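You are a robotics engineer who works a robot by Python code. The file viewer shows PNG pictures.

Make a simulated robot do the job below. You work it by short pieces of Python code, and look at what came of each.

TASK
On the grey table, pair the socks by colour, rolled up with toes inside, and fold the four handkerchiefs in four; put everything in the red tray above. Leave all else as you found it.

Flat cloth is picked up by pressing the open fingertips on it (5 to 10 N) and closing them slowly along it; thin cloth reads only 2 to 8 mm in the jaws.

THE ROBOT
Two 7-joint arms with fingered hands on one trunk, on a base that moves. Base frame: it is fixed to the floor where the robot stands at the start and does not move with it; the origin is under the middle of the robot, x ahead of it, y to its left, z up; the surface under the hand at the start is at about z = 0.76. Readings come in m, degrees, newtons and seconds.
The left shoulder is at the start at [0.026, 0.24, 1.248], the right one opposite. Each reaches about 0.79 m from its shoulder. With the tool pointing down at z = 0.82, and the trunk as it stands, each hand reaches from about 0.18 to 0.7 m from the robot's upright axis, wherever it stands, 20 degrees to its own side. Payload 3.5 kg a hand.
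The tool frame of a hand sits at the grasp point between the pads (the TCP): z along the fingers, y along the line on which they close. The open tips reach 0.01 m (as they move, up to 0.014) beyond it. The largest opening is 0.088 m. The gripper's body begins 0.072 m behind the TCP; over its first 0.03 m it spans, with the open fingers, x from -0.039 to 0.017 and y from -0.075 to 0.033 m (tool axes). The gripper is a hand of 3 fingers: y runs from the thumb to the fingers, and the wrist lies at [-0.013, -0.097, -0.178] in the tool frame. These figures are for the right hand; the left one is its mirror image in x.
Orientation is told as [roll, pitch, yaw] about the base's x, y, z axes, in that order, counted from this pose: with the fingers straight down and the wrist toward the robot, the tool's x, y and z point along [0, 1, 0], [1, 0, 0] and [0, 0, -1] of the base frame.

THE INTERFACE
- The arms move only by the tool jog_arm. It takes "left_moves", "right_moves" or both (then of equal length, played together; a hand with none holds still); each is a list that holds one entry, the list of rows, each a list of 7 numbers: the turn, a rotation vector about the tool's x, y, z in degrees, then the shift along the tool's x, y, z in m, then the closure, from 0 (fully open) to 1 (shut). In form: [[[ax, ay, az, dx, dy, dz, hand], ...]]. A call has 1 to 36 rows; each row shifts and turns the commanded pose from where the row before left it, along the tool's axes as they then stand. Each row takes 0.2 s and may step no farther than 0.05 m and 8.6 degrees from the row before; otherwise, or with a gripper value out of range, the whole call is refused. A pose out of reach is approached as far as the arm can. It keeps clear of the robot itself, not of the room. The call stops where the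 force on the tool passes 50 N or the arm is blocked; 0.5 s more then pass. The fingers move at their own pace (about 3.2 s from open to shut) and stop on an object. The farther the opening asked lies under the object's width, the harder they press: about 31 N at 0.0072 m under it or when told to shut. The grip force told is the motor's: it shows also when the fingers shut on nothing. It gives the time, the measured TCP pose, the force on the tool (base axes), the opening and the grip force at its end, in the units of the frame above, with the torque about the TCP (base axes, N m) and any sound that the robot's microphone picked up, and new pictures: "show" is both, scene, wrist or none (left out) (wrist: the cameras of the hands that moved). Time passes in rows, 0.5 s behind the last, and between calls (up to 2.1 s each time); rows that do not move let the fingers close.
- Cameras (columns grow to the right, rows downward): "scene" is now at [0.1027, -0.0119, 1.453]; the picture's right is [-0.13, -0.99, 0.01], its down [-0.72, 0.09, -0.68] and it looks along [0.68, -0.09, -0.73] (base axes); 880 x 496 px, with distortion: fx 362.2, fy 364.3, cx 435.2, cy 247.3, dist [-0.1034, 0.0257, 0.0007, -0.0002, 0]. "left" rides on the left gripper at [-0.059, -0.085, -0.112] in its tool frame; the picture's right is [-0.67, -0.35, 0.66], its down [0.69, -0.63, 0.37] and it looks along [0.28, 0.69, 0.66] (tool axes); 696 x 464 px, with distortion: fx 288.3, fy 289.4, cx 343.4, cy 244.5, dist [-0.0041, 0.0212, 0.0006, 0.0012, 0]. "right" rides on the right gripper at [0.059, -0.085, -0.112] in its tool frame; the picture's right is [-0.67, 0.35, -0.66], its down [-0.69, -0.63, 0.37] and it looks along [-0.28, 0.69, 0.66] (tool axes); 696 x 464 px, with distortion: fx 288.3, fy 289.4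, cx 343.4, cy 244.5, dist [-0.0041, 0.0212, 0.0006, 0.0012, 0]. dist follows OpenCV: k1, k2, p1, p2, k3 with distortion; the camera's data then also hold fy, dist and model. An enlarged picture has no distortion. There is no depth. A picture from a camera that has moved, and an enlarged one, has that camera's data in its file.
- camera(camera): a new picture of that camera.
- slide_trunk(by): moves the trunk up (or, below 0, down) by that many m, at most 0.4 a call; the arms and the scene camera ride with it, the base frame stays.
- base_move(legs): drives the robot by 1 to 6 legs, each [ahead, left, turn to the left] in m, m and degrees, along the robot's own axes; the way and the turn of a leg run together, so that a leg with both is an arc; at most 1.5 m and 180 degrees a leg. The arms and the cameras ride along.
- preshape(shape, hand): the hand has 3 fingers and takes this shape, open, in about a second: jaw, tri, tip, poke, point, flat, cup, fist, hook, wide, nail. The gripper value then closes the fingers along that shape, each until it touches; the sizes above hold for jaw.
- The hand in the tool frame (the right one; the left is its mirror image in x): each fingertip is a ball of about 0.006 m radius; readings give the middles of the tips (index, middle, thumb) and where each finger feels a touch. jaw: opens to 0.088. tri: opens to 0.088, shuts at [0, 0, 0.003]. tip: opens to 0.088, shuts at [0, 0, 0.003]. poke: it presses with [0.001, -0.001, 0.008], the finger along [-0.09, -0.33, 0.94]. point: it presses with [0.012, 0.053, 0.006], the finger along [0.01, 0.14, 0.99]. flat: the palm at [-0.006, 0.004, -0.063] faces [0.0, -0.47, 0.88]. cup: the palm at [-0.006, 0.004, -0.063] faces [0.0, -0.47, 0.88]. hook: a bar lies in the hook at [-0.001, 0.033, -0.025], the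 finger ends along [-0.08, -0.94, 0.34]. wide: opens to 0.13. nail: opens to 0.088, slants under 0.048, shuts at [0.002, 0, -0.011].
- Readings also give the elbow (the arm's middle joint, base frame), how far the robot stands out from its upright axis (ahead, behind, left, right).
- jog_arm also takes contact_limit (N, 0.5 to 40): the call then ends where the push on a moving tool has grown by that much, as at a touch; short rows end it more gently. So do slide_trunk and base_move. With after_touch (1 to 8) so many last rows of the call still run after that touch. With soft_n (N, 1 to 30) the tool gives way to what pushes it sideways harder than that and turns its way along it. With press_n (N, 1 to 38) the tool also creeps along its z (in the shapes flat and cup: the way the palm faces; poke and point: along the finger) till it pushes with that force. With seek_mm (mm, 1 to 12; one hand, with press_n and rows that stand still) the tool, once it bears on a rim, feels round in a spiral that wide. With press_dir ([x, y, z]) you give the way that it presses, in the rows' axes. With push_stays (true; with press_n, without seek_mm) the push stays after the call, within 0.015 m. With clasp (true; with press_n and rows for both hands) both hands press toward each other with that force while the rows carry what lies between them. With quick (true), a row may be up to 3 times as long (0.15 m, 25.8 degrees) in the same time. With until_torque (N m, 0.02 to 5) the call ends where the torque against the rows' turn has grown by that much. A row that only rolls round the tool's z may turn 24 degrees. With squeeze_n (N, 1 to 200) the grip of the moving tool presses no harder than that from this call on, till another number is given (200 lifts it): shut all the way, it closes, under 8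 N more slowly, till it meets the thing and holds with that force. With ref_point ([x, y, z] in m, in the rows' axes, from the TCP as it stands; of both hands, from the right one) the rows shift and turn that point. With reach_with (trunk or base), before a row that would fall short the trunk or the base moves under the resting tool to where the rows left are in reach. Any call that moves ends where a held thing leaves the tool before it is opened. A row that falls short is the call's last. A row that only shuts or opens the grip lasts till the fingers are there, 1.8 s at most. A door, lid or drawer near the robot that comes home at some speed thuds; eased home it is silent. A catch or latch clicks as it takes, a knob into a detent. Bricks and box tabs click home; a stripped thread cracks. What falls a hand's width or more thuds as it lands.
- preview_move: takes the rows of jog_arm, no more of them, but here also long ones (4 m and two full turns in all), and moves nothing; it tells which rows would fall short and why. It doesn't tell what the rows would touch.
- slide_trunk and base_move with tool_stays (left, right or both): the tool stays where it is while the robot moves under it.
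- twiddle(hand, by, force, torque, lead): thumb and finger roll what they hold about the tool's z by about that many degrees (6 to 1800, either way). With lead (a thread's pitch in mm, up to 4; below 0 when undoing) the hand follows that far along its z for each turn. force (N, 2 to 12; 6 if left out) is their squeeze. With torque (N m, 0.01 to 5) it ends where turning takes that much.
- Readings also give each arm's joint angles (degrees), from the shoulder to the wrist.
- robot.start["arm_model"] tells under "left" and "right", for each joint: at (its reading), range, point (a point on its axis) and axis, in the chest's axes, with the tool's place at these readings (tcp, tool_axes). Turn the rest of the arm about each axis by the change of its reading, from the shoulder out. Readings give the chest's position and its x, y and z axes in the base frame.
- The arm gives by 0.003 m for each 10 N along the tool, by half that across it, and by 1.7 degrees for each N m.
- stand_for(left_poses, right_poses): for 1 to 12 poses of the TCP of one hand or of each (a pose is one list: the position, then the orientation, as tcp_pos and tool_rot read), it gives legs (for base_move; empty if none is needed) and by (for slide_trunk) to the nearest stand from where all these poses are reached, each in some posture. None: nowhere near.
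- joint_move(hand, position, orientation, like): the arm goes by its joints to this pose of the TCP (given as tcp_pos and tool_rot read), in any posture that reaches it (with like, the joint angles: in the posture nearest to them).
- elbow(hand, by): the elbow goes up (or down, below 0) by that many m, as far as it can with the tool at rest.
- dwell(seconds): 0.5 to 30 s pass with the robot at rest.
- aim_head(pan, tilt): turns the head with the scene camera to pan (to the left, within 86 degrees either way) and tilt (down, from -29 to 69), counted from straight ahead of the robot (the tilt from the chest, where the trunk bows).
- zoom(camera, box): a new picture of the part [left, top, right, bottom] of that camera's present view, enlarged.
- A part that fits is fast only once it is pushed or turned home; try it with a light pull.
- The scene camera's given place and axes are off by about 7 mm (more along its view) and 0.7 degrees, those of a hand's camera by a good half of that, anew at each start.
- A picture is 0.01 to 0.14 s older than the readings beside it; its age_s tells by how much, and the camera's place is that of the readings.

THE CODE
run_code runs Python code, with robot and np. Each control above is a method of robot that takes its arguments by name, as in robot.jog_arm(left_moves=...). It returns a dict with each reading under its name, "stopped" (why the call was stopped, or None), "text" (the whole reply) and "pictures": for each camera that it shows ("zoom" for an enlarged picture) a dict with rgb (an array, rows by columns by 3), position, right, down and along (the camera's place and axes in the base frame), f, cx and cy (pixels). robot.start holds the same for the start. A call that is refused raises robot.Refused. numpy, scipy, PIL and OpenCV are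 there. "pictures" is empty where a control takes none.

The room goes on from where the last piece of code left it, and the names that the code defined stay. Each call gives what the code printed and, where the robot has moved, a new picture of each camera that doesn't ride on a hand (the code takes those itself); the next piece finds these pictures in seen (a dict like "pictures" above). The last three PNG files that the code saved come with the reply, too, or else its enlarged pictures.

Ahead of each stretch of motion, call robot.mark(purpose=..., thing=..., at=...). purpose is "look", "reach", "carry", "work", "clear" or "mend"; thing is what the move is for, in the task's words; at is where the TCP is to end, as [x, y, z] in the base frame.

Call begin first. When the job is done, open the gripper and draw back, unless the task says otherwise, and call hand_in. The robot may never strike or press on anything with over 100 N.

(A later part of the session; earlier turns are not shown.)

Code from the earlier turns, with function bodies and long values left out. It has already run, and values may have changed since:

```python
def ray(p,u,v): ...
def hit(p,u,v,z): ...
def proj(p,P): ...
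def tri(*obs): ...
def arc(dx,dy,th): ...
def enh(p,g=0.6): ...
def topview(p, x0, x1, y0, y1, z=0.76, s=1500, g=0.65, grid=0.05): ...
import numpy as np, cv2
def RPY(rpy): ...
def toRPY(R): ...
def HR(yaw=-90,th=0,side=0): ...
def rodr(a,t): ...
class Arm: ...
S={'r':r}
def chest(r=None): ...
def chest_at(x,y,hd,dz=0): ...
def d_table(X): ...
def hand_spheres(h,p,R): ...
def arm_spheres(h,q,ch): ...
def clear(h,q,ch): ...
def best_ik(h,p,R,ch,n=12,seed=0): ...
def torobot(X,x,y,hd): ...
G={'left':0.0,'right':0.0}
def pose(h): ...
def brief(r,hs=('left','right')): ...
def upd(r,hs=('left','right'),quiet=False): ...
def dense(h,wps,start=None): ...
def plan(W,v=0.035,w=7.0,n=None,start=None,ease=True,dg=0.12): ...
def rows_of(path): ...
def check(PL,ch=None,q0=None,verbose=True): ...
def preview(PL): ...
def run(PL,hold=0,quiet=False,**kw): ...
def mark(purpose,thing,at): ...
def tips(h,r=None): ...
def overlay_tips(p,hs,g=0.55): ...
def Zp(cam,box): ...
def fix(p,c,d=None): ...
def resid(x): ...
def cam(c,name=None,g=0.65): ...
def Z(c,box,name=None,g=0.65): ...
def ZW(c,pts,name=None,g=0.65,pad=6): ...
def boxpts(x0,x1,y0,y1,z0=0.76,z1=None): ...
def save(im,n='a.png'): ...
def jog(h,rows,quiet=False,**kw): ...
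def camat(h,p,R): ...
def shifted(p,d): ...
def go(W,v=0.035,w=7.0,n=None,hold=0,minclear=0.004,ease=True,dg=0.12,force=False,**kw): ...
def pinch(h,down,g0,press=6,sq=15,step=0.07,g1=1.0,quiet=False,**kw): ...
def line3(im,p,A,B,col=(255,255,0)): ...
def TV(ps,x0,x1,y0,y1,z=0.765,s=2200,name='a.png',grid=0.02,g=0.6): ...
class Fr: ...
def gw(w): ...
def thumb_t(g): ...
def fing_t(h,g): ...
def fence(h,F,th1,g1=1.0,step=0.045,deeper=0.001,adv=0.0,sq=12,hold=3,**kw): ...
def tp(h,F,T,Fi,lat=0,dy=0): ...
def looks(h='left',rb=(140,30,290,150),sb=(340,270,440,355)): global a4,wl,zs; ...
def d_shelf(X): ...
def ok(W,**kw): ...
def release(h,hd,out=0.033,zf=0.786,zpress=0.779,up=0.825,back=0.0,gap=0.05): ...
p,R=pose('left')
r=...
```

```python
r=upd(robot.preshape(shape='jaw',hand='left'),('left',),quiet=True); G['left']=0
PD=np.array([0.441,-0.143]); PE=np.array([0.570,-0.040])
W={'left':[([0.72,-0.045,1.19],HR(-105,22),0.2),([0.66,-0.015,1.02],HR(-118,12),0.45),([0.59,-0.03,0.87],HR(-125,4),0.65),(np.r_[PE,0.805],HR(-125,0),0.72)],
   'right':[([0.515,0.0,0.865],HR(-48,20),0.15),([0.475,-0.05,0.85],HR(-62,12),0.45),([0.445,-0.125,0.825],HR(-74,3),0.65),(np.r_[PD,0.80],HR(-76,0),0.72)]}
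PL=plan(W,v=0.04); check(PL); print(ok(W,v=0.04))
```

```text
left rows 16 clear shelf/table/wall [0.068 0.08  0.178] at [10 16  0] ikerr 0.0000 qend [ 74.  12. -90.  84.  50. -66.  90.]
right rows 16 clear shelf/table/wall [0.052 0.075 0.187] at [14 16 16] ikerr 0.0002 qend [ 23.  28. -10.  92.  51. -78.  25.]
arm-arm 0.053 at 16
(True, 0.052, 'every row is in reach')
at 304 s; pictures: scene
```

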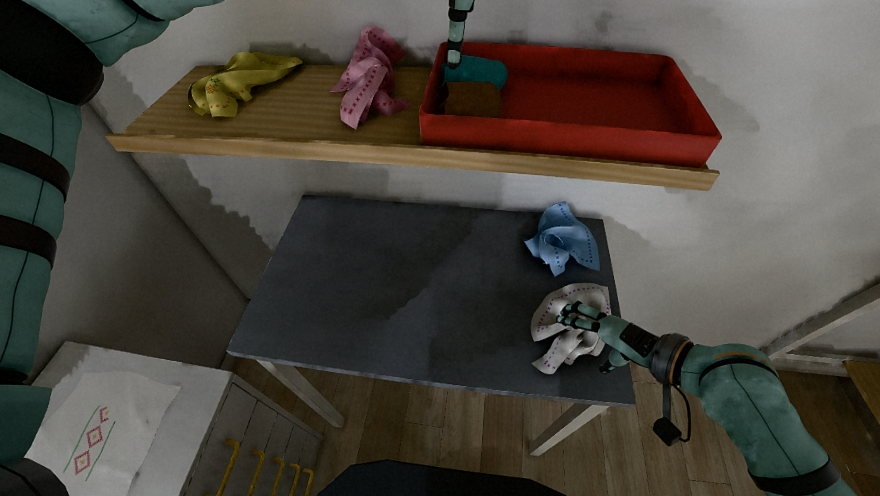

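```python
mark("reach","white handkerchief's corners",np.r_[PE,0.805])
r=go(W,v=0.04,hold=1)
wl=cam('left'); save(overlay_tips(wl,['left'],0.8),'l.png'); wr=cam('right'); save(overlay_tips(wr,['right'],0.8),'r.png')
TV([wl,wr],0.39,0.63,-0.21,0.05,z=0.762,s=2400,g=0.8)
```

```text
L p [0.5686, -0.0385, 0.8064] rot [-0.2, 0.1, -125.1] F [-0.6, -0.4, -0.2] w 0.0262 gf 0.0 q [74.3, 12.1, -89.2, 85.1, 50.0, -66.7, 90.6]
R p [0.4407, -0.1426, 0.7994] rot [0.3, 0.2, -76.0] F [0.9, 1.0, 0.1] w 0.0239 gf 0.1 q [22.9, 28.3, -10.6, 92.6, 51.4, -78.3, 26.2]
  > left joints allow a turn about the tool's z of: [30.0, -70.0]
  > right joints allow a turn about the tool's z of: [80.0, -110.0]
at 307 s; pictures: scene, l.png, r.png, a.png
```

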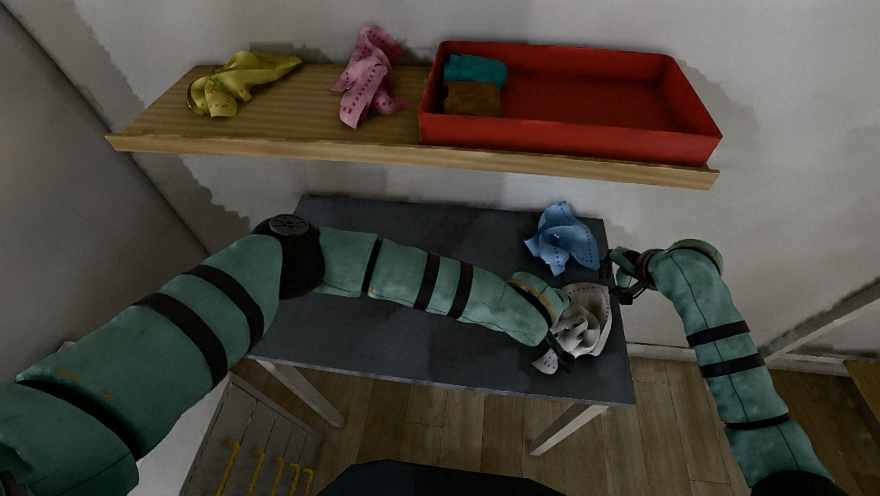

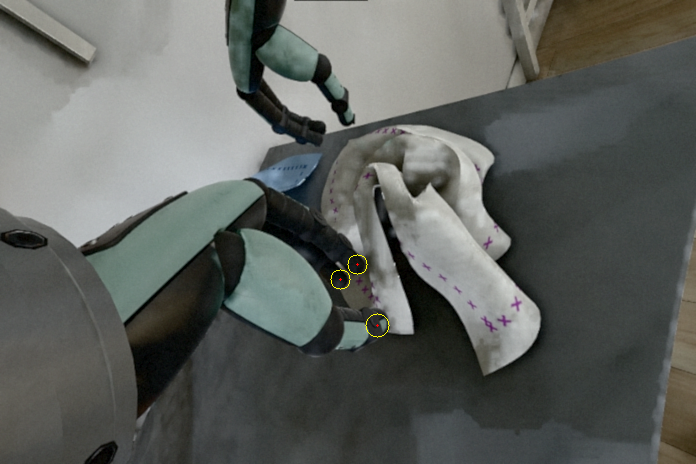

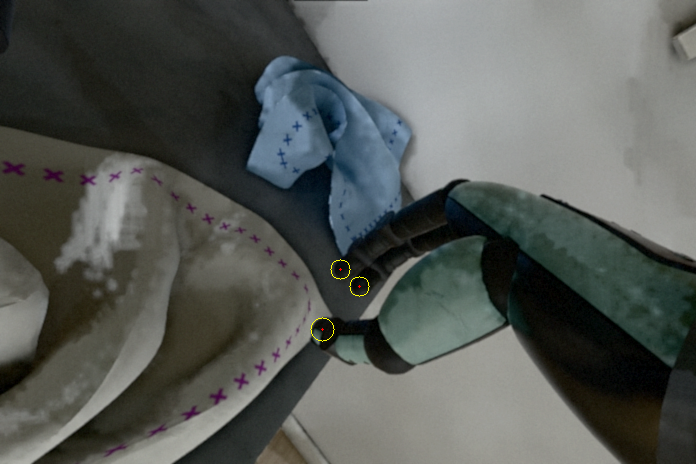

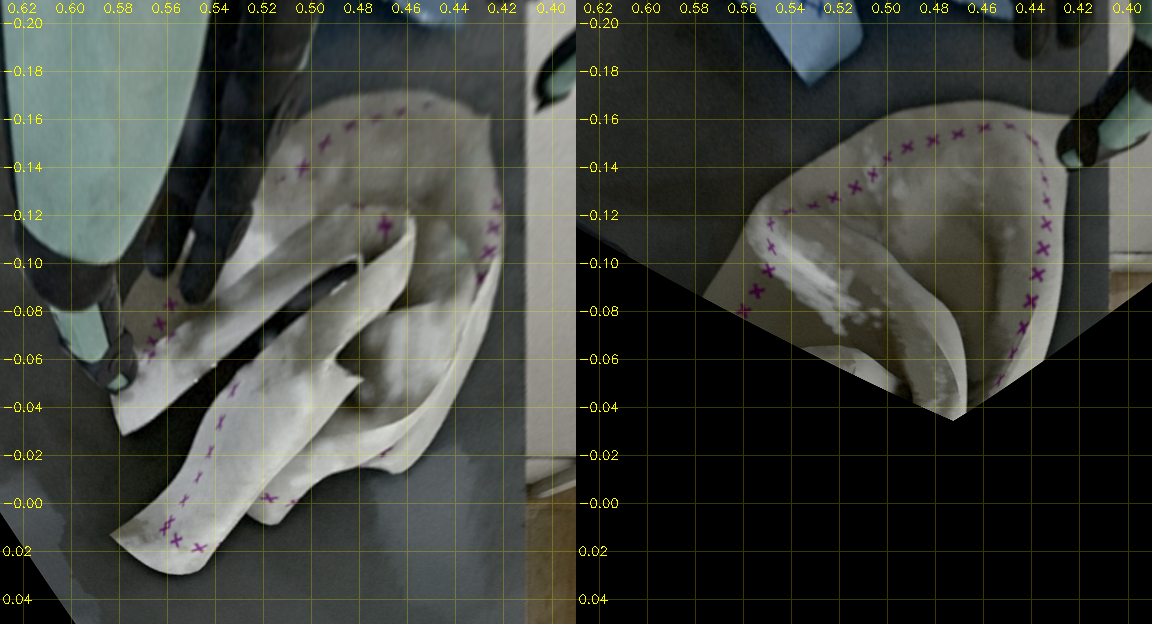

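```python
def pinch2(hs,down,press=6,sq=15,step=0.06,quiet=False):
    RW={}
    n=max(1,int(np.ceil(max(down.values())/0.008))); m=int(np.ceil((1-min(G[h] for h in hs))/step))
    for h in hs:
        g0=G[h]
        RW[h]=[[0,0,0,0,0,down[h]/n,g0]]*n+[[0,0,0,0,0,0,g0]]*4+[[0,0,0,0,0,0,g0+(1-g0)*(i+1)/m] for i in range(m)]+[[0,0,0,0,0,0,1]]*2
    r=robot.jog_arm(**{h+'_moves':[[[float(a) for a in row] for row in RW[h]]] for h in hs},press_n=press,squeeze_n=sq)
    for h in hs: G[h]=1.0
    return upd(r,hs,quiet)
mark("reach","white handkerchief's corners",[0.566,-0.046,0.769])
r=go({'left':[([0.566,-0.046,0.778],None)],'right':[([0.440,-0.143,0.778],None)]},v=0.015,quiet=True)
r=pinch2(('left','right'),{'left':0.007,'right':0.007})
wl=Z('left',[250,180,560,420],'l.png',0.8); wr=Z('right',[130,180,440,420],'r.png',0.8)
print(r['left_fingertips'],r['right_fingertips'])
```

```text
L p [0.5655, -0.046, 0.769] rot [-0.3, -0.2, -125.1] F [-0.7, -1.6, 6.1] w 0.0078 gf 15.2 q [70.6, 8.7, -90.5, 76.4, 45.3, -60.2, 87.0]
R p [0.44, -0.1432, 0.7689] rot [0.2, -0.1, -76.0] F [-0.1, -0.6, 6.7] w 0.0063 gf 14.9 q [22.3, 27.3, -11.9, 87.4, 48.5, -71.2, 22.1]
  > left joints allow a turn about the tool's z of: [30.0, -60.0]
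  > right joints allow a turn about the tool's z of: [90.0, -90.0]
[[-0.0038, 0.0074, 0.002], [0.0092, 0.006, 0.0005], [0.0005, -0.0054, 0.0011]] [[0.005, 0.0048, 0.002], [-0.0088, 0.0057, 0.0013], [0.0009, -0.0057, 0.0009]]
at 314 s; pictures: scene, l.png, r.png
```

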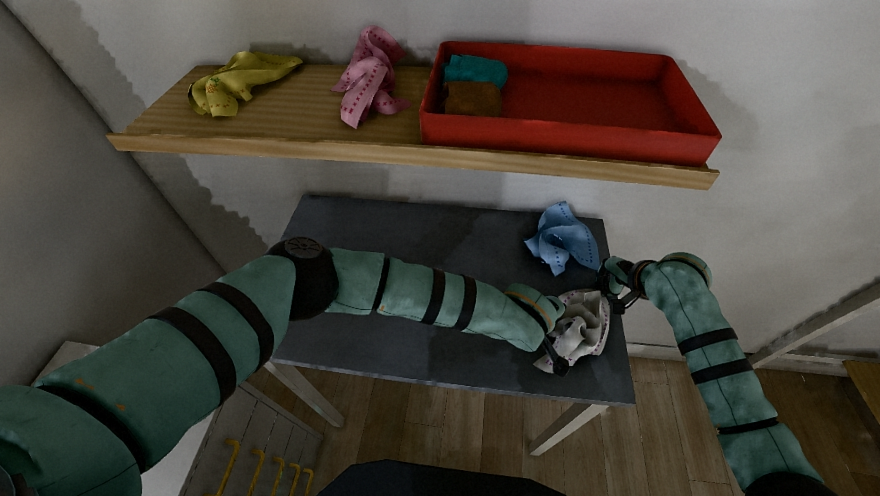

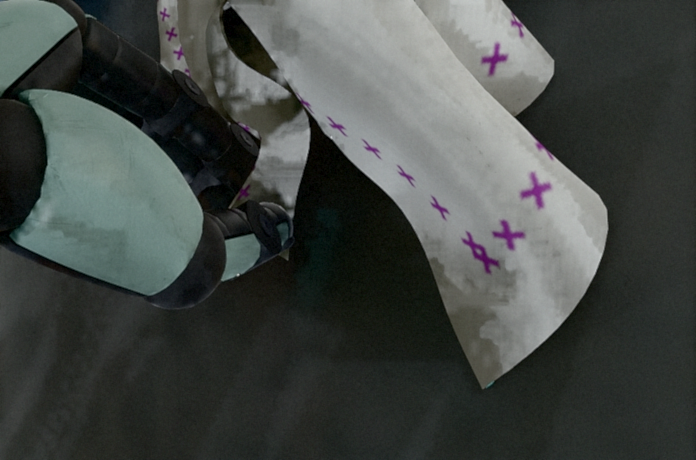

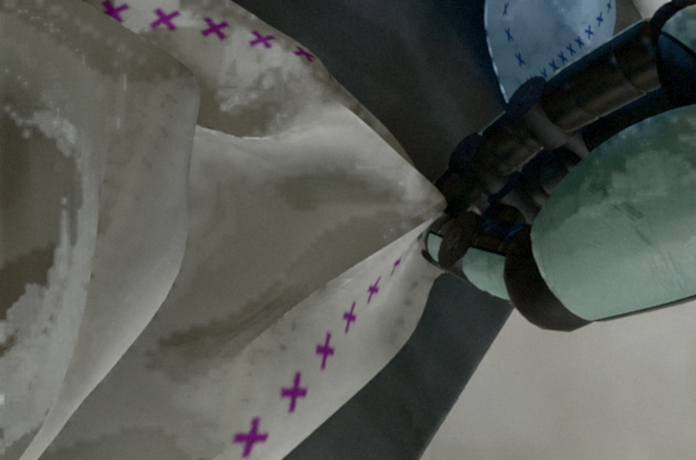

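```python
mark("carry","white handkerchief",[0.83,-0.01,1.03])
W={'left':[([0.585,-0.035,0.80],HR(-125,2)),([0.68,-0.015,0.90],HR(-125,6)),([0.78,-0.01,1.0],HR(-125,10)),([0.83,-0.01,1.03],HR(-125,12))],
   'right':[([0.452,-0.12,0.80],HR(-75,2)),([0.52,-0.05,0.90],HR(-70,6)),([0.605,-0.015,1.0],HR(-62,10)),([0.65,-0.01,1.03],HR(-58,12))]}
PL=plan(W,v=0.03); check(PL); print(ok(W,v=0.03))
r=go(W,v=0.03,hold=3)
wl=cam('left','l.png',0.8); wr=cam('right','r.png',0.8); zs=ZW('scene',boxpts(0.58,0.9,-0.03,0.03,0.76,1.05),'z1.png',0.7)
```

```text
left rows 15 clear shelf/table/wall [0.071 0.044 0.282] at [12  0  0] ikerr 0.0006 qend [ 52.  70. -43. 142.  71. -75.  71.]
right rows 15 clear shelf/table/wall [0.065 0.044 0.187] at [10  0  0] ikerr 0.0001 qend [  38.   17.  -23.  138.   73. -133.   73.]
arm-arm 0.053 at 0
(True, 0.044, 'every row is in reach')
L p [0.8292, -0.0112, 1.0273] rot [0.1, -11.9, -125.0] F [-1.3, -2.0, -2.1] w 0.0043 gf 15.1 q [79.0, 79.8, -74.6, 143.3, 60.1, -59.2, 82.0]
R p [0.6504, -0.0113, 1.0264] rot [-0.4, -11.8, -57.9] F [1.5, 1.0, -1.2] w 0.0009 gf 15.5 q [37.3, 16.5, -23.5, 137.8, 72.3, -132.9, 72.2]
  > left joints allow a turn about the tool's z of: [20.0, 0.0]
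  > right joints allow a turn about the tool's z of: [30.0, -310.0]
at 319 s; pictures: scene, l.png, r.png, z1.png
```

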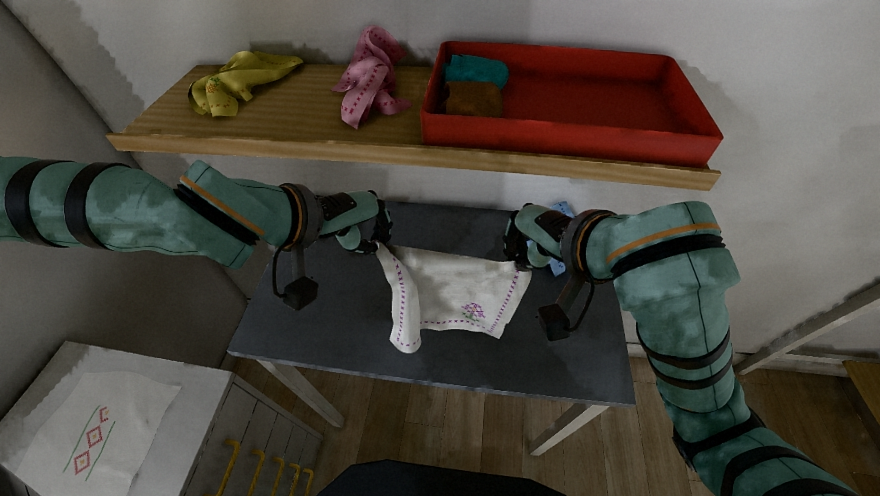

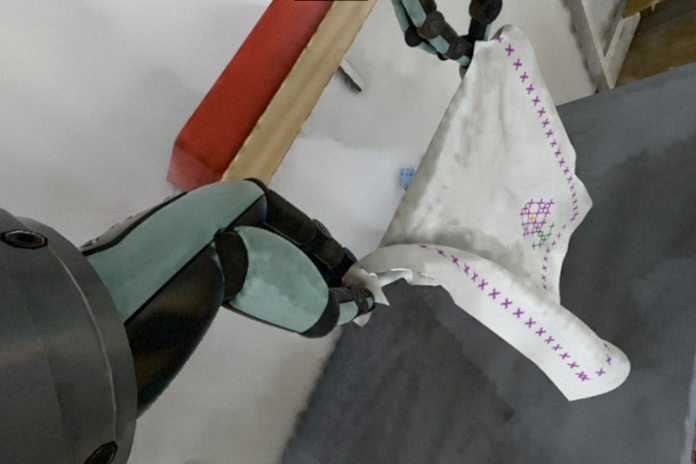

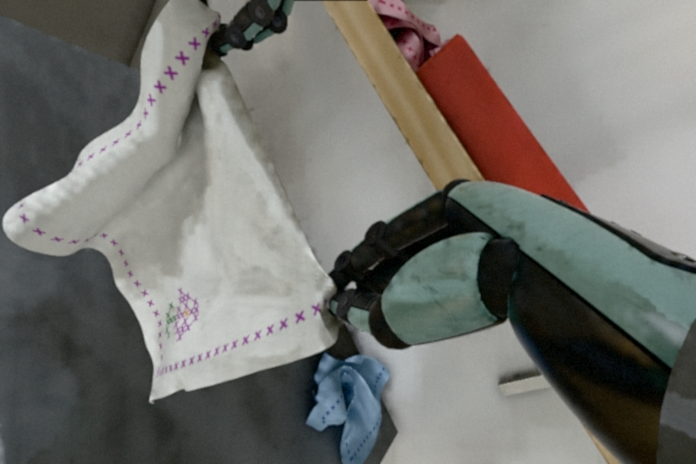

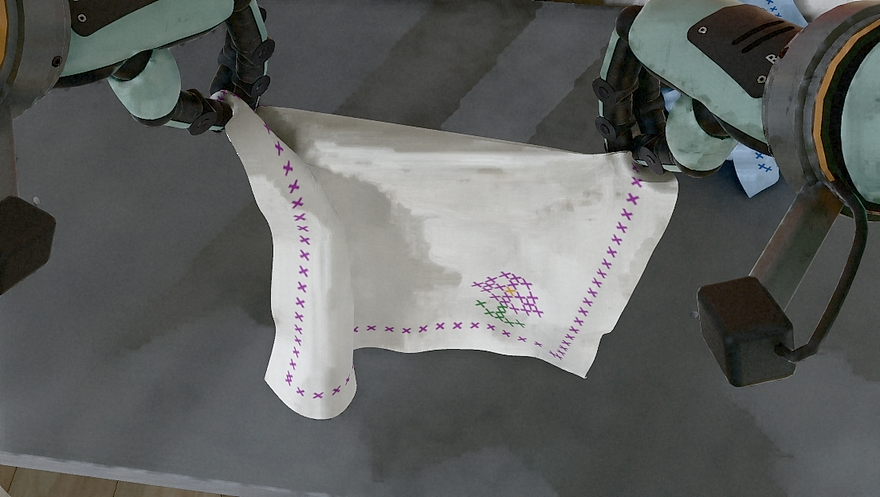

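```python
print('BR',tri((zs,586,377),(wl,592,205),(wr,150,403)))
print('BL',tri((zs,265,378),(wl,570,400)))
print('curl bottom',tri((zs,325,419),(wl,630,372),(wr,3,225)))
print('stitch BR',tri((zs,557,355),(wr,159,374)))
print('stitch top R',tri((zs,636,181),(wr,318,309),(wl,509,49)))
a=Z('left',[300,220,480,350],'l.png',0.8); b=Z('right',[270,230,420,370],'r.png',0.8); c=Z('left',[420,0,560,100],'z1.png',0.8)
print(S['r']['left_fingertips'],S['r']['right_fingertips'])
```

```text
BR (array([0.6498, 0.0077, 0.8337]), [0.0017, 0.0024, 0.0017])
BL (array([0.8255, 0.0313, 0.8426]), [0.005, 0.005])
curl bottom (array([0.7923, 0.0595, 0.8602]), [0.005, 0.0044, 0.0033])
stitch BR (array([ 0.667 , -0.0056,  0.8263]), [0.0004, 0.0004])
stitch top R (array([0.6516, 0.0025, 1.0167]), [0.0013, 0.0046, 0.004])
[[-0.0033, 0.0064, 0.0032], [0.0088, 0.0055, 0.0024], [-0.0001, -0.0048, 0.0012]] [[0.0069, 0.0043, 0.0032], [-0.0094, 0.0018, 0.0012], [-0.0009, -0.0028, 0.0]]
at 319 s; pictures: l.png, r.png, z1.png
```

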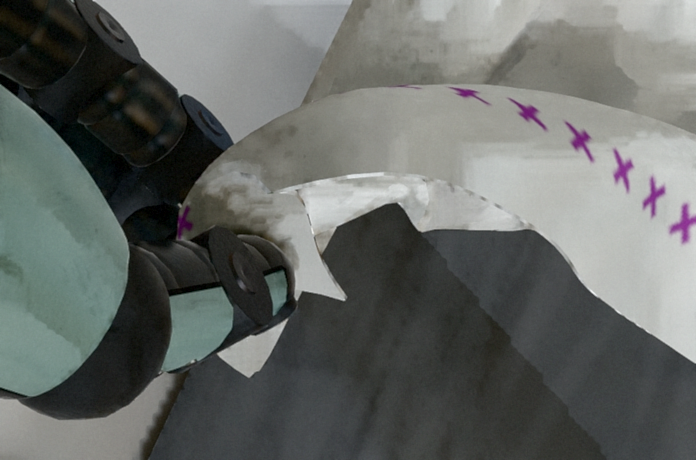

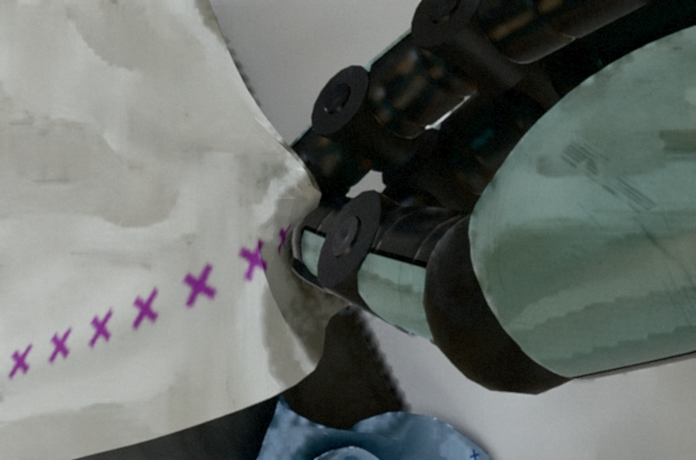

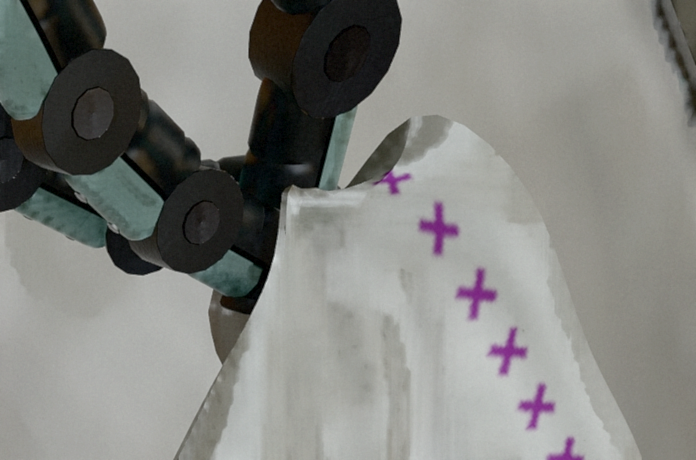

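```python
mark("work","white handkerchief, spread it",[0.842,0.0,1.01])
W={'left':[([0.842,0.005,1.01],HR(-168,12))],'right':[([0.652,0.005,1.01],HR(-62,10))]}
print(ok(W,v=0.02))
r=go(W,v=0.02,hold=3)
wl=cam('left','l.png',0.8); wr=cam('right','r.png',0.8); zs=ZW('scene',boxpts(0.58,0.9,-0.03,0.03,0.76,1.05),'z1.png',0.7)
```

```text
(True, 0.072, 'every row is in reach')
L p [0.8417, 0.0049, 1.0109] rot [0.0, -12.1, -168.0] F [-5.2, -1.3, -2.2] w 0.0045 gf 15.3 q [80.3, 84.5, -81.3, 127.6, 126.8, -34.1, -27.6]
R p [0.6531, 0.0059, 1.0095] rot [0.4, -9.8, -61.9] F [6.6, -0.1, 0.9] w 0.0 gf 14.8 q [35.2, 15.2, -27.4, 139.9, 71.1, -138.8, 80.3]
  > left joints allow a turn about the tool's z of: [90.0, -10.0]
  > right joints allow a turn about the tool's z of: [30.0, -310.0]
at 324 s; pictures: scene, l.png, r.png, z1.png
```

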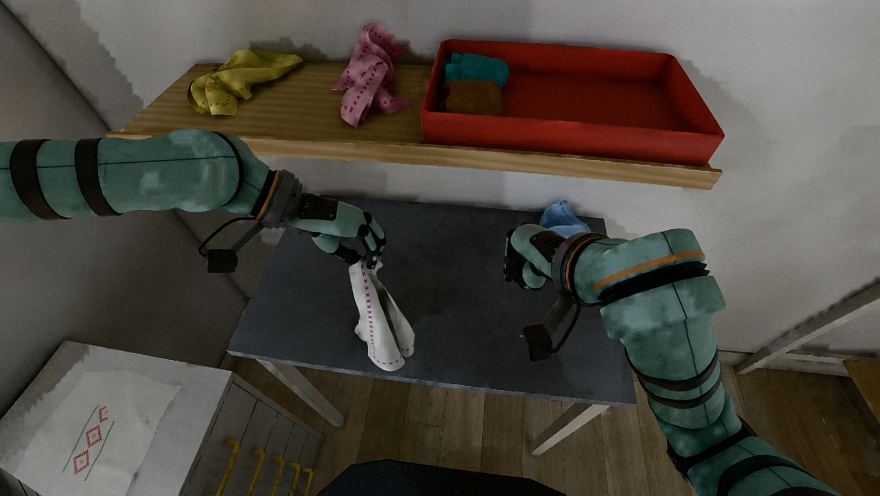

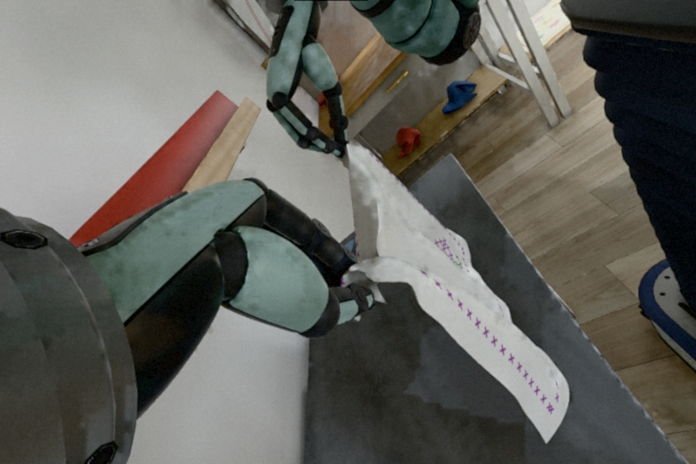

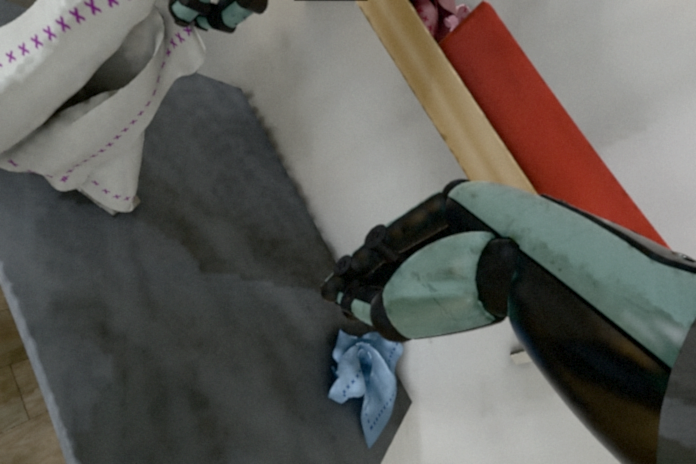

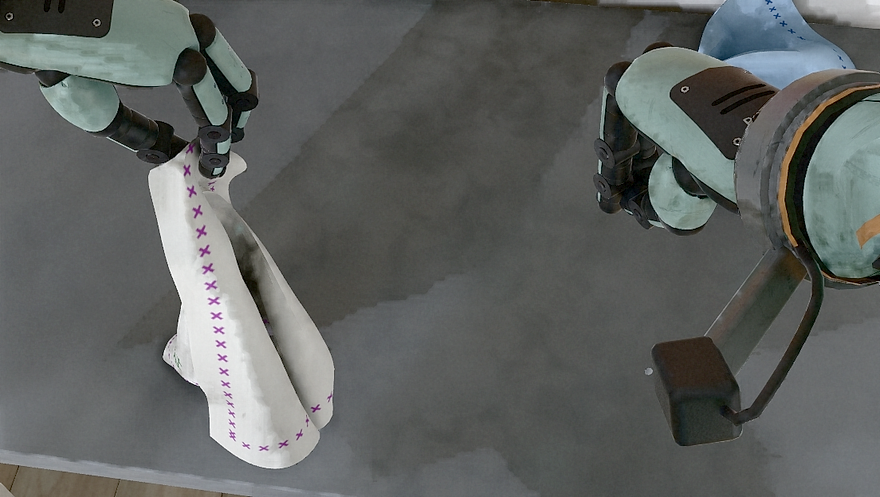

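```python
wl=Z('left',[300,200,660,464],'l.png',0.8); wr=Z('right',[0,0,300,240],'r.png',0.8); zs=Z('scene',[335,245,430,380],'z1.png',0.8)
```

```text
at 325 s; pictures: l.png, r.png, z1.png
```

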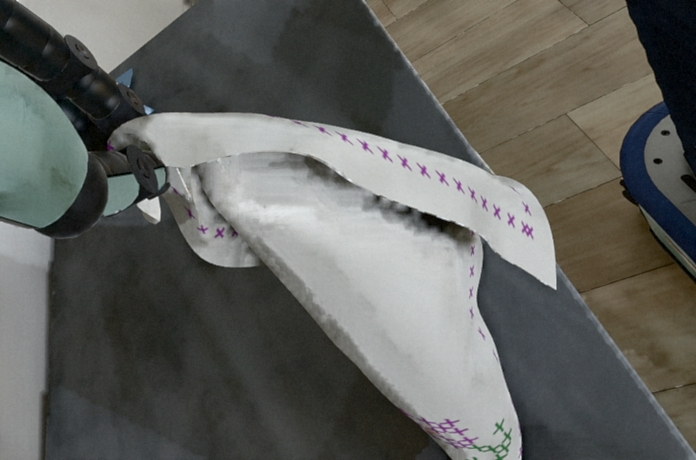

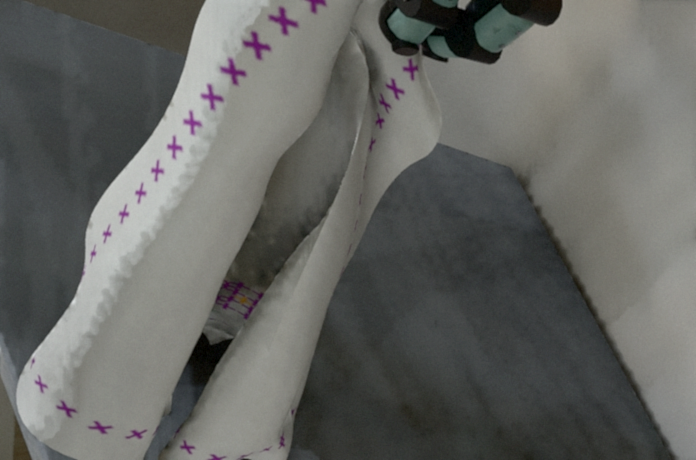

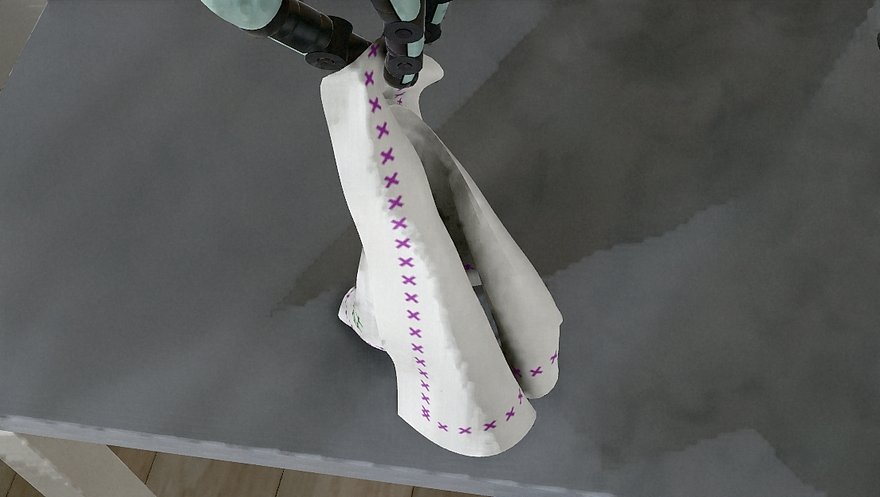

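```python
wr2=Z('right',[0,120,190,260],'r.png',0.8); wl2=cam('left','l.png',0.8)
print('F',tri((wl,555,289),(zs,398,415)))
print('F stitch',tri((wl,528,230),(zs,426,413)))
print('F edge stitch 5 up',tri((wl,458,187),(zs,421,361)))
print('curl',tri((wr,66,408),(zs,465,430)),tri((wr,100,427),(zs,490,425)))
```

```text
F (array([0.8521, 0.066 , 0.8288]), [0.0025, 0.0025])
F stitch (array([0.8356, 0.0714, 0.8498]), [0.0021, 0.0021])
F edge stitch 5 up (array([0.8314, 0.065 , 0.8947]), [0.0046, 0.0046])
curl (array([0.8243, 0.0685, 0.8221]), [0.0002, 0.0002]) (array([0.8148, 0.0627, 0.8205]), [0.0018, 0.0018])
at 325 s; pictures: r.png, l.png
```

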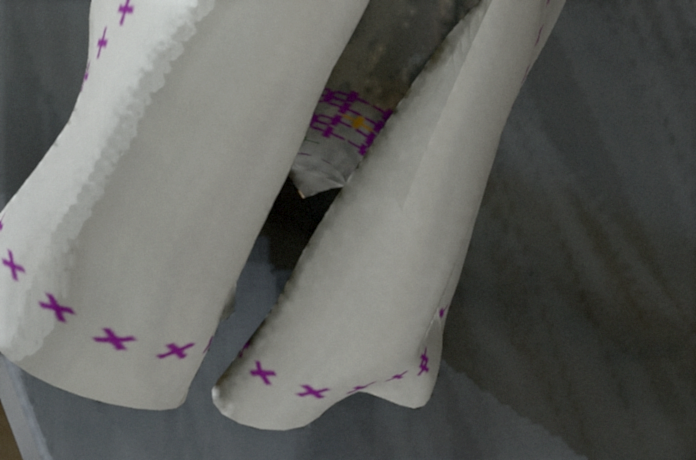

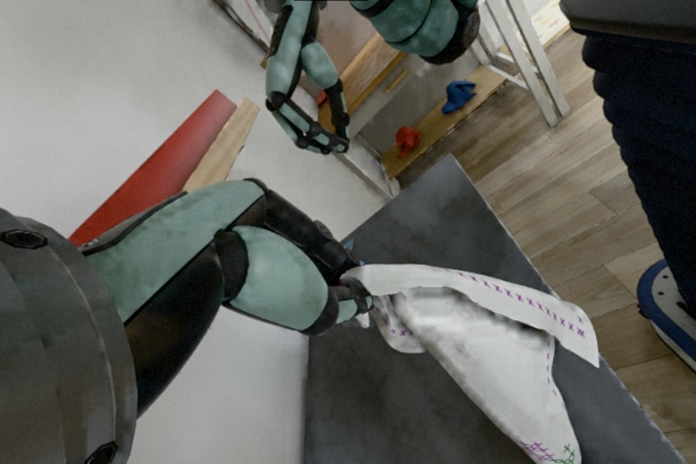

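```python
W={'left':[([0.815,0.04,1.06],HR(-243,8))],'right':[([0.665,-0.02,0.90],HR(-65,0,50),0.35)]}
PL=plan(W,v=0.025); check(PL); o=ok(W,v=0.025); print(o)
if o[0]:
    mark("mend","white handkerchief's dropped corner",[0.665,-0.02,0.90])
    r=go(W,v=0.025,hold=4)
    wl=cam('left','l.png',0.8); wr=cam('right','r.png',0.8); zs=ZW('scene',boxpts(0.68,0.9,-0.05,0.08,0.76,1.07),'z1.png',0.7)
```

```text
left rows 13 clear shelf/table/wall [0.052 0.275 0.247] at [ 7  0 10] ikerr 0.0332 qend [  66.   50.  -42.  108.  162. -121.  -33.]
right rows 13 clear shelf/table/wall [0.073 0.151 0.288] at [ 5 13 13] ikerr 0.0001 qend [ 16.  10.  -8. 110.  85. -92.  44.]
arm-arm 0.155 at 1
(False, 0.052, 'left hand would fall short: row 11, 12 (row 11: joint 5 at its end (1 is at the shoulder); short by 0.006 m and 6.0 degrees; another posture of the ar')
at 325 s; pictures: scene
```

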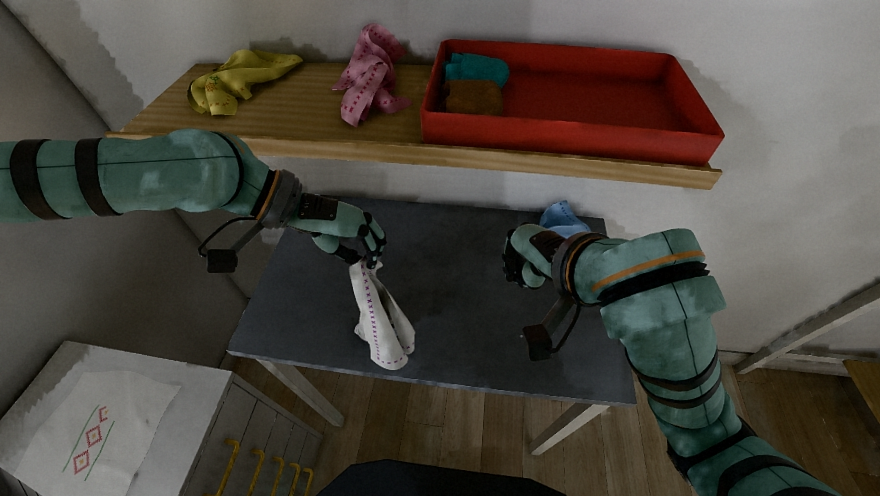

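```python
import inspect
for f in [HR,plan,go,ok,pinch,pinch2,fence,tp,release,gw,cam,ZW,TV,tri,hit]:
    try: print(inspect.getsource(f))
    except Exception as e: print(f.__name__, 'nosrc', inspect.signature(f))
print(pose('left'),pose('right'))
ps=cam('scene','s0.png',0.9); pl=cam('left','l0.png',0.8); pr=cam('right','r0.png',0.8)
```

```text
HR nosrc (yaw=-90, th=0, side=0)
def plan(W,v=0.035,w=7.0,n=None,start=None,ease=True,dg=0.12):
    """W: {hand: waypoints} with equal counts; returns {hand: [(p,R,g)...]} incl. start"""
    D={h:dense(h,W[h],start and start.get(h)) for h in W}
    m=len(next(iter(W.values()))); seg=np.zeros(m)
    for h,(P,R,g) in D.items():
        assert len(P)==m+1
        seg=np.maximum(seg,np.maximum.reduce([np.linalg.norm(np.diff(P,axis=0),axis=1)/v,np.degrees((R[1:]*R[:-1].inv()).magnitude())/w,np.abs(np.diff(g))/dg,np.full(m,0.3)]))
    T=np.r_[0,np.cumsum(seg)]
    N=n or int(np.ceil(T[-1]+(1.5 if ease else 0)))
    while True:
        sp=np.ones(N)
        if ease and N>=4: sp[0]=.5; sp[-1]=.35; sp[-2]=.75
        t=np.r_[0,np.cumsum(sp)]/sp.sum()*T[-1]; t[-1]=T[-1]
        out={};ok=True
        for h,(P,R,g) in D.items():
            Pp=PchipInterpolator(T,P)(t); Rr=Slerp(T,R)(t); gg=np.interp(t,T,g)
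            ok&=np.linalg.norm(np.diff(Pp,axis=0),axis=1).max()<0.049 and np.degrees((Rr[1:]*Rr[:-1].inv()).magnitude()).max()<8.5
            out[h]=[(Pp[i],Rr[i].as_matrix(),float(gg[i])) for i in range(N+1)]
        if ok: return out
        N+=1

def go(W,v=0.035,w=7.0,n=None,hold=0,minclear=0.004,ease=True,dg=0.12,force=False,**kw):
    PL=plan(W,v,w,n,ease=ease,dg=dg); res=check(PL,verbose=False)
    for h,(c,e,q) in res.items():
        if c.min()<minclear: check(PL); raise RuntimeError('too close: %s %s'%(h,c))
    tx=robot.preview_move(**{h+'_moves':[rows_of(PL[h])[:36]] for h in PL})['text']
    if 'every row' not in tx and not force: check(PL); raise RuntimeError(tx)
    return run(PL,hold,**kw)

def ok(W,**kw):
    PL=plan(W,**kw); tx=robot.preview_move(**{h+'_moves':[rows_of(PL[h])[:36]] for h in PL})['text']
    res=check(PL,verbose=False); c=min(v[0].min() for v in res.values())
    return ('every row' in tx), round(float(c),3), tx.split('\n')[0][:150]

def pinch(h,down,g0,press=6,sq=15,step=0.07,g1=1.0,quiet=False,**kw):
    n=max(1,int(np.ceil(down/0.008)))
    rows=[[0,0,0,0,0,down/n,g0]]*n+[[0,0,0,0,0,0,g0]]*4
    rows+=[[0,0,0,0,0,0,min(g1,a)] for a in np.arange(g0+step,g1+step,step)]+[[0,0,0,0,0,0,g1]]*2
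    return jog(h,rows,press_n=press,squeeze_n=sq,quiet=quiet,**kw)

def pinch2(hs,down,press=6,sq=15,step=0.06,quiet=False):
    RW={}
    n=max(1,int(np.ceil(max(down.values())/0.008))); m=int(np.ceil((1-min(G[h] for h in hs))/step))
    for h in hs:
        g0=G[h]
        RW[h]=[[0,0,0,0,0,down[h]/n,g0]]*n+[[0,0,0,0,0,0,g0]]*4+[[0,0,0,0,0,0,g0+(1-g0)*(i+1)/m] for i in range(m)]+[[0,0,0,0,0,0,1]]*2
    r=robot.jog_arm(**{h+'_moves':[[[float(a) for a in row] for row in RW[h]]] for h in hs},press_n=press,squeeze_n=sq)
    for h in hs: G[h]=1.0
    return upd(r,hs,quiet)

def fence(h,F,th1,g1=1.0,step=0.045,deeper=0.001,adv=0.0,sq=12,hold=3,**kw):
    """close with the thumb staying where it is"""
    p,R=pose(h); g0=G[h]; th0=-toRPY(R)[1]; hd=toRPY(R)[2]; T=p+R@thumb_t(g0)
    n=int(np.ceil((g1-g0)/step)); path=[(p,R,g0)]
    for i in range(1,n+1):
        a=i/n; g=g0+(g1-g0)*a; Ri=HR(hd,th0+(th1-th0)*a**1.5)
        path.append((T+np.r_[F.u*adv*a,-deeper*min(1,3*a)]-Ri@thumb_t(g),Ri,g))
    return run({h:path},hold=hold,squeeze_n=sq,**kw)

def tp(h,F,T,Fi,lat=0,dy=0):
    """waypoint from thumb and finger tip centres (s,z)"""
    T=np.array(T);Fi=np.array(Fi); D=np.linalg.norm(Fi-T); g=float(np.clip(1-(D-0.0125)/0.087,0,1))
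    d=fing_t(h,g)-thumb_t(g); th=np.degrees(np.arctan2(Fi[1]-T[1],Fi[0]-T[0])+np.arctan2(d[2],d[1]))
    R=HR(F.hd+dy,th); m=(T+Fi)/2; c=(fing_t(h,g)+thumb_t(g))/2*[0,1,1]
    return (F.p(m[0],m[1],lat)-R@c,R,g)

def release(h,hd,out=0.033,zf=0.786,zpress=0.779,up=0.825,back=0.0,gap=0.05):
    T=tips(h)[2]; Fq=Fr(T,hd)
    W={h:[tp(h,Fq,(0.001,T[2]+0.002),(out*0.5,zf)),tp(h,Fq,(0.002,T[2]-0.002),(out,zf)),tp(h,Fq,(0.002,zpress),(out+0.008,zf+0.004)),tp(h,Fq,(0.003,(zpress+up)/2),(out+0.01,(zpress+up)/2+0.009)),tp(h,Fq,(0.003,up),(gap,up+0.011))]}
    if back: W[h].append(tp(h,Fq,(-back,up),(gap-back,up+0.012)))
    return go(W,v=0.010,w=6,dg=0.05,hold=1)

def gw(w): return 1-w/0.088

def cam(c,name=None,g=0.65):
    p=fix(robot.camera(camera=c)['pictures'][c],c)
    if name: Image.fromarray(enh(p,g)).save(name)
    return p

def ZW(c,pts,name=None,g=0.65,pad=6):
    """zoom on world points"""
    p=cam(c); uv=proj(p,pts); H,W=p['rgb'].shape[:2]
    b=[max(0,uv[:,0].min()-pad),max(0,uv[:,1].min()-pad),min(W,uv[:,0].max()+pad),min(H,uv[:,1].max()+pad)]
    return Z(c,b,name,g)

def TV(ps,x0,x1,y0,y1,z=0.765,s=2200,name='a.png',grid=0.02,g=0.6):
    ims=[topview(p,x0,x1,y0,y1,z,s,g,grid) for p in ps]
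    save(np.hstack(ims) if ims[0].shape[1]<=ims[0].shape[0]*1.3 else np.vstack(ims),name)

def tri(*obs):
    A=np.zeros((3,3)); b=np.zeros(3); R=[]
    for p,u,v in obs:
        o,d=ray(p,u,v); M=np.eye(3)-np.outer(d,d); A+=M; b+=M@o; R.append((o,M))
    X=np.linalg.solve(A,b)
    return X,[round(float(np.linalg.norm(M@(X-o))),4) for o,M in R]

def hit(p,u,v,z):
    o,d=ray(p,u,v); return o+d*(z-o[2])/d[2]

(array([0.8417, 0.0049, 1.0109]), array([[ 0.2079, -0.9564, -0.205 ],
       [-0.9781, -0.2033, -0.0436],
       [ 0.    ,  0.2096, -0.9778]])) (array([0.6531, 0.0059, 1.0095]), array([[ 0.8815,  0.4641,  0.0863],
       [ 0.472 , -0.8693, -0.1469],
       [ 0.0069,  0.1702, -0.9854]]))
at 325 s; pictures: s0.png, l0.png, r0.png
```

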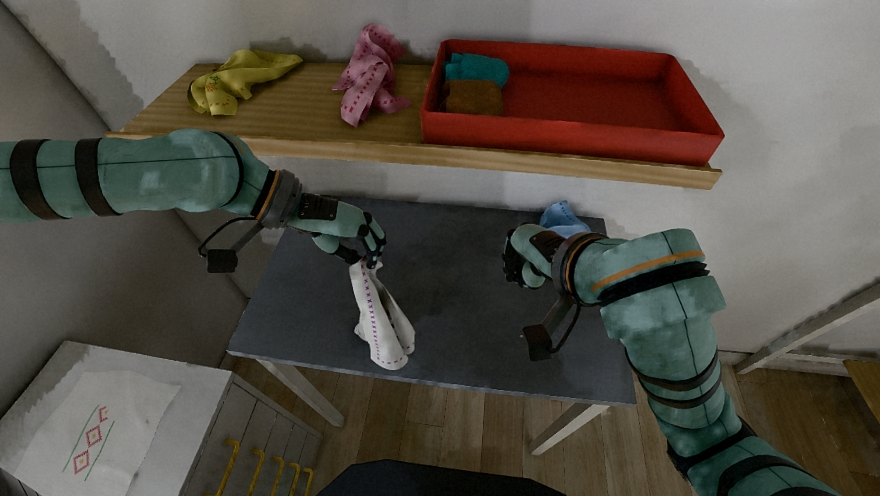

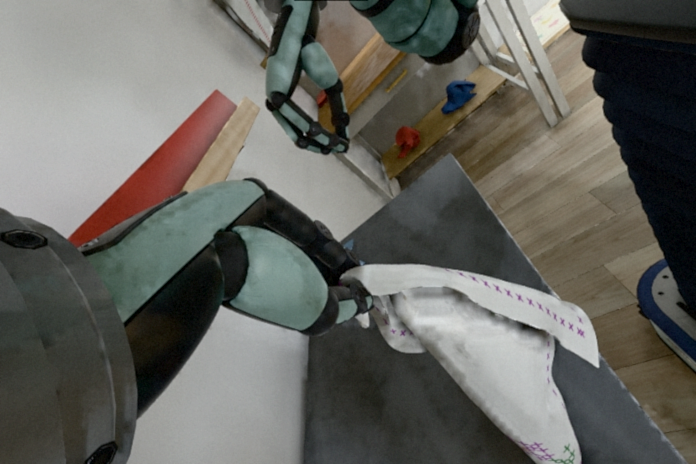

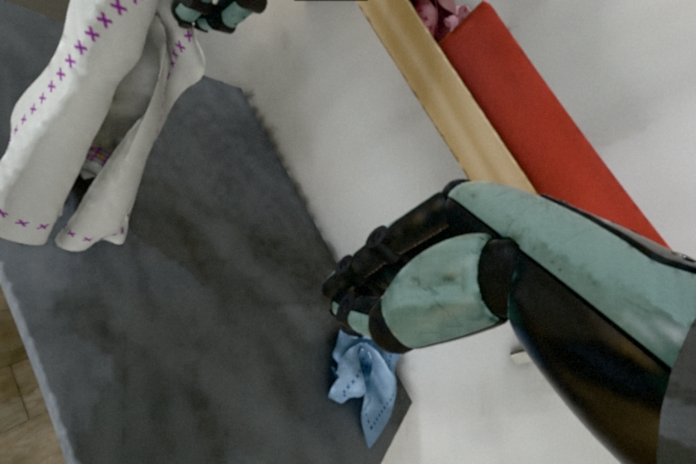

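```python
B=boxpts(0.78,0.90,-0.06,0.10,0.76,1.02)
zs=ZW('scene',B,'zs.png',0.8); zl=ZW('left',boxpts(0.79,0.88,-0.05,0.09,0.77,1.0),'zl.png',0.8); zr=Z('right',[0,0,260,270],'zr.png',0.8)
print(tips('left'))
print(S['r']['text'])
```

```text
[[ 0.832   0.0064  1.009 ]
 [ 0.8368 -0.0057  1.0103]
 [ 0.8452  0.0065  1.0093]]
clock: 321.2
left_tcp_pos: [0.8417, 0.0049, 1.0109]
left_tool_rot: [0.0, -12.1, -168.0]
left_contact_force: [-5.2, -1.3, -2.2]
left_mean force: [-5.11, -1.34, -2.03]
left_torque: [0.1, 0.25, -0.1]
left_gripper_width: 0.0045
left_grip_force: 15.3
left_shape: jaw
left_fingertips: [[-0.0035, 0.0086, 0.0038], [0.0094, 0.0067, 0.0021], [-0.0008, -0.004, 0.0008]]
left_joint angles: [80.3, 84.5, -81.3, 127.6, 126.8, -34.1, -27.6]
left_elbow: [1.198, 0.184, 1.244]
right_tcp_pos: [0.6531, 0.0059, 1.0095]
right_tool_rot: [0.4, -9.8, -61.9]
right_contact_force: [6.6, -0.1, 0.9]
right_mean force: [6.24, 0.05, 0.83]
right_torque: [-0.08, 0.21, -0.12]
right_gripper_width: 0.0
right_grip_force: 14.8
right_shape: jaw
right_fingertips: [[0.0079, 0.005, 0.0042], [-0.009, 0.0034, 0.0019], [-0.0013, 0.0024, -0.0015]]
right_joint angles: [35.2, 15.2, -27.4, 139.9, 71.1, -138.8, 80.3]
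right_elbow: [0.417, 0.169, 0.941]
left joints allow a turn about the tool's z of: [90.0, -10.0]
right joints allow a turn about the tool's z of: [30.0, -310.0]
trunk travel left (down, up): [-0.264, 0.19]
robot x, y, heading: [0.6997, 0.3914, -89.9]
stands out: [0.43, 0.26, 0.57, 0.36]
chest position: [0.7021, 0.3882, 1.1867]
chest axes: [[0.0005, -0.9949, -0.101], [1.0, 0.0006, -0.0009], [0.0009, -0.101, 0.9949]]
head pan, tilt: [8.1, 46.0]
at 325 s; pictures: zs.png, zl.png, zr.png
```

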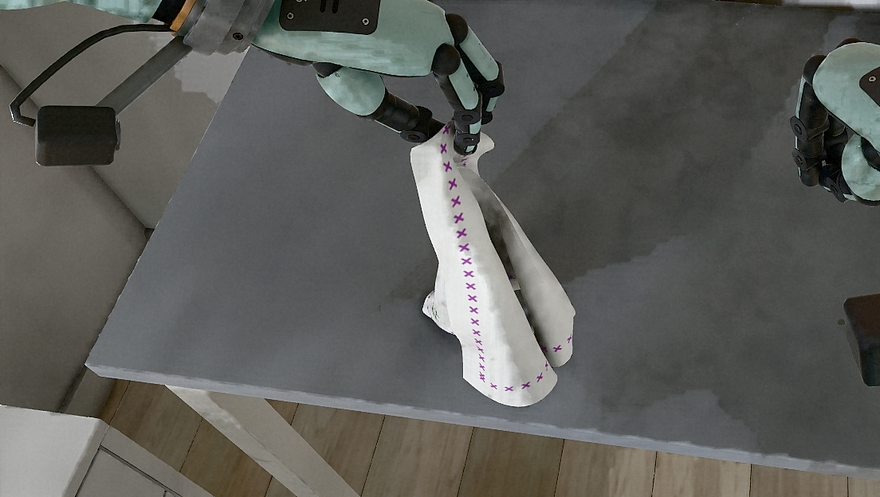

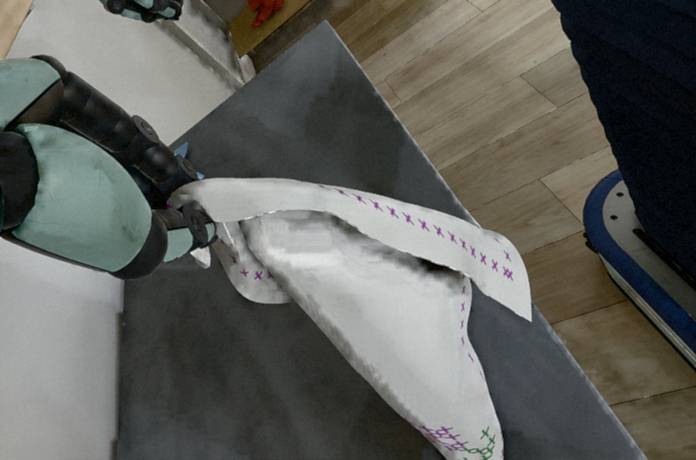

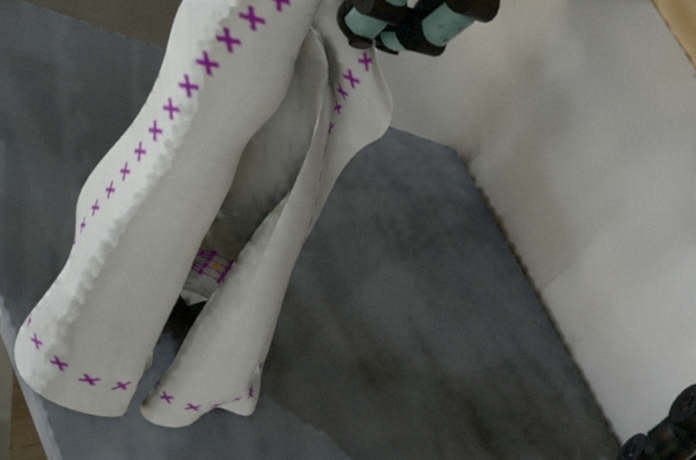

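```python
print('D',tri((zr,253,413),(zs,575,312)))
print('F',tri((zl,531,320),(zs,464,377)))
print('lobeR',tri((zr,145,410),(zs,556,366)))
print('cross D1',tri((zr,166,397),(zs,557,349)),tri((zr,192,406),(zs,569,339)))
for yw in [-215,-225,-232]:
  for pl_ in [(0.815,0.04,1.06),(0.83,0.03,1.06)]:
    W={'left':[(pl_,HR(yw,10),None)],'right':[([0.665,-0.02,0.90],HR(-65,0,50),0.45)]}
    print(yw,pl_,ok(W))
```

```text
D (array([0.7936, 0.0032, 0.8074]), [0.0016, 0.0016])
F (array([0.8517, 0.0661, 0.8298]), [0.0019, 0.0019])
lobeR (array([0.7981, 0.0476, 0.8179]), [0.001, 0.001])
cross D1 (array([0.7974, 0.0417, 0.8305]), [0.0005, 0.0005]) (array([0.7908, 0.0342, 0.8312]), [0.0006, 0.0006])
-215 (0.815, 0.04, 1.06) (True, 0.068, 'every row is in reach')
-215 (0.83, 0.03, 1.06) (True, 0.062, 'every row is in reach')
-225 (0.815, 0.04, 1.06) (True, 0.06, 'every row is in reach')
-225 (0.83, 0.03, 1.06) (True, 0.055, 'every row is in reach')
-232 (0.815, 0.04, 1.06) (True, 0.056, 'every row is in reach')
-232 (0.83, 0.03, 1.06) (False, 0.05, 'left hand would fall short: row 10 (row 10: joint 5 at its end (1 is at the shoulder); short by 0.005 m and 5.0 degrees; another posture of the arm re')
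at 325 s; pictures: scene
```

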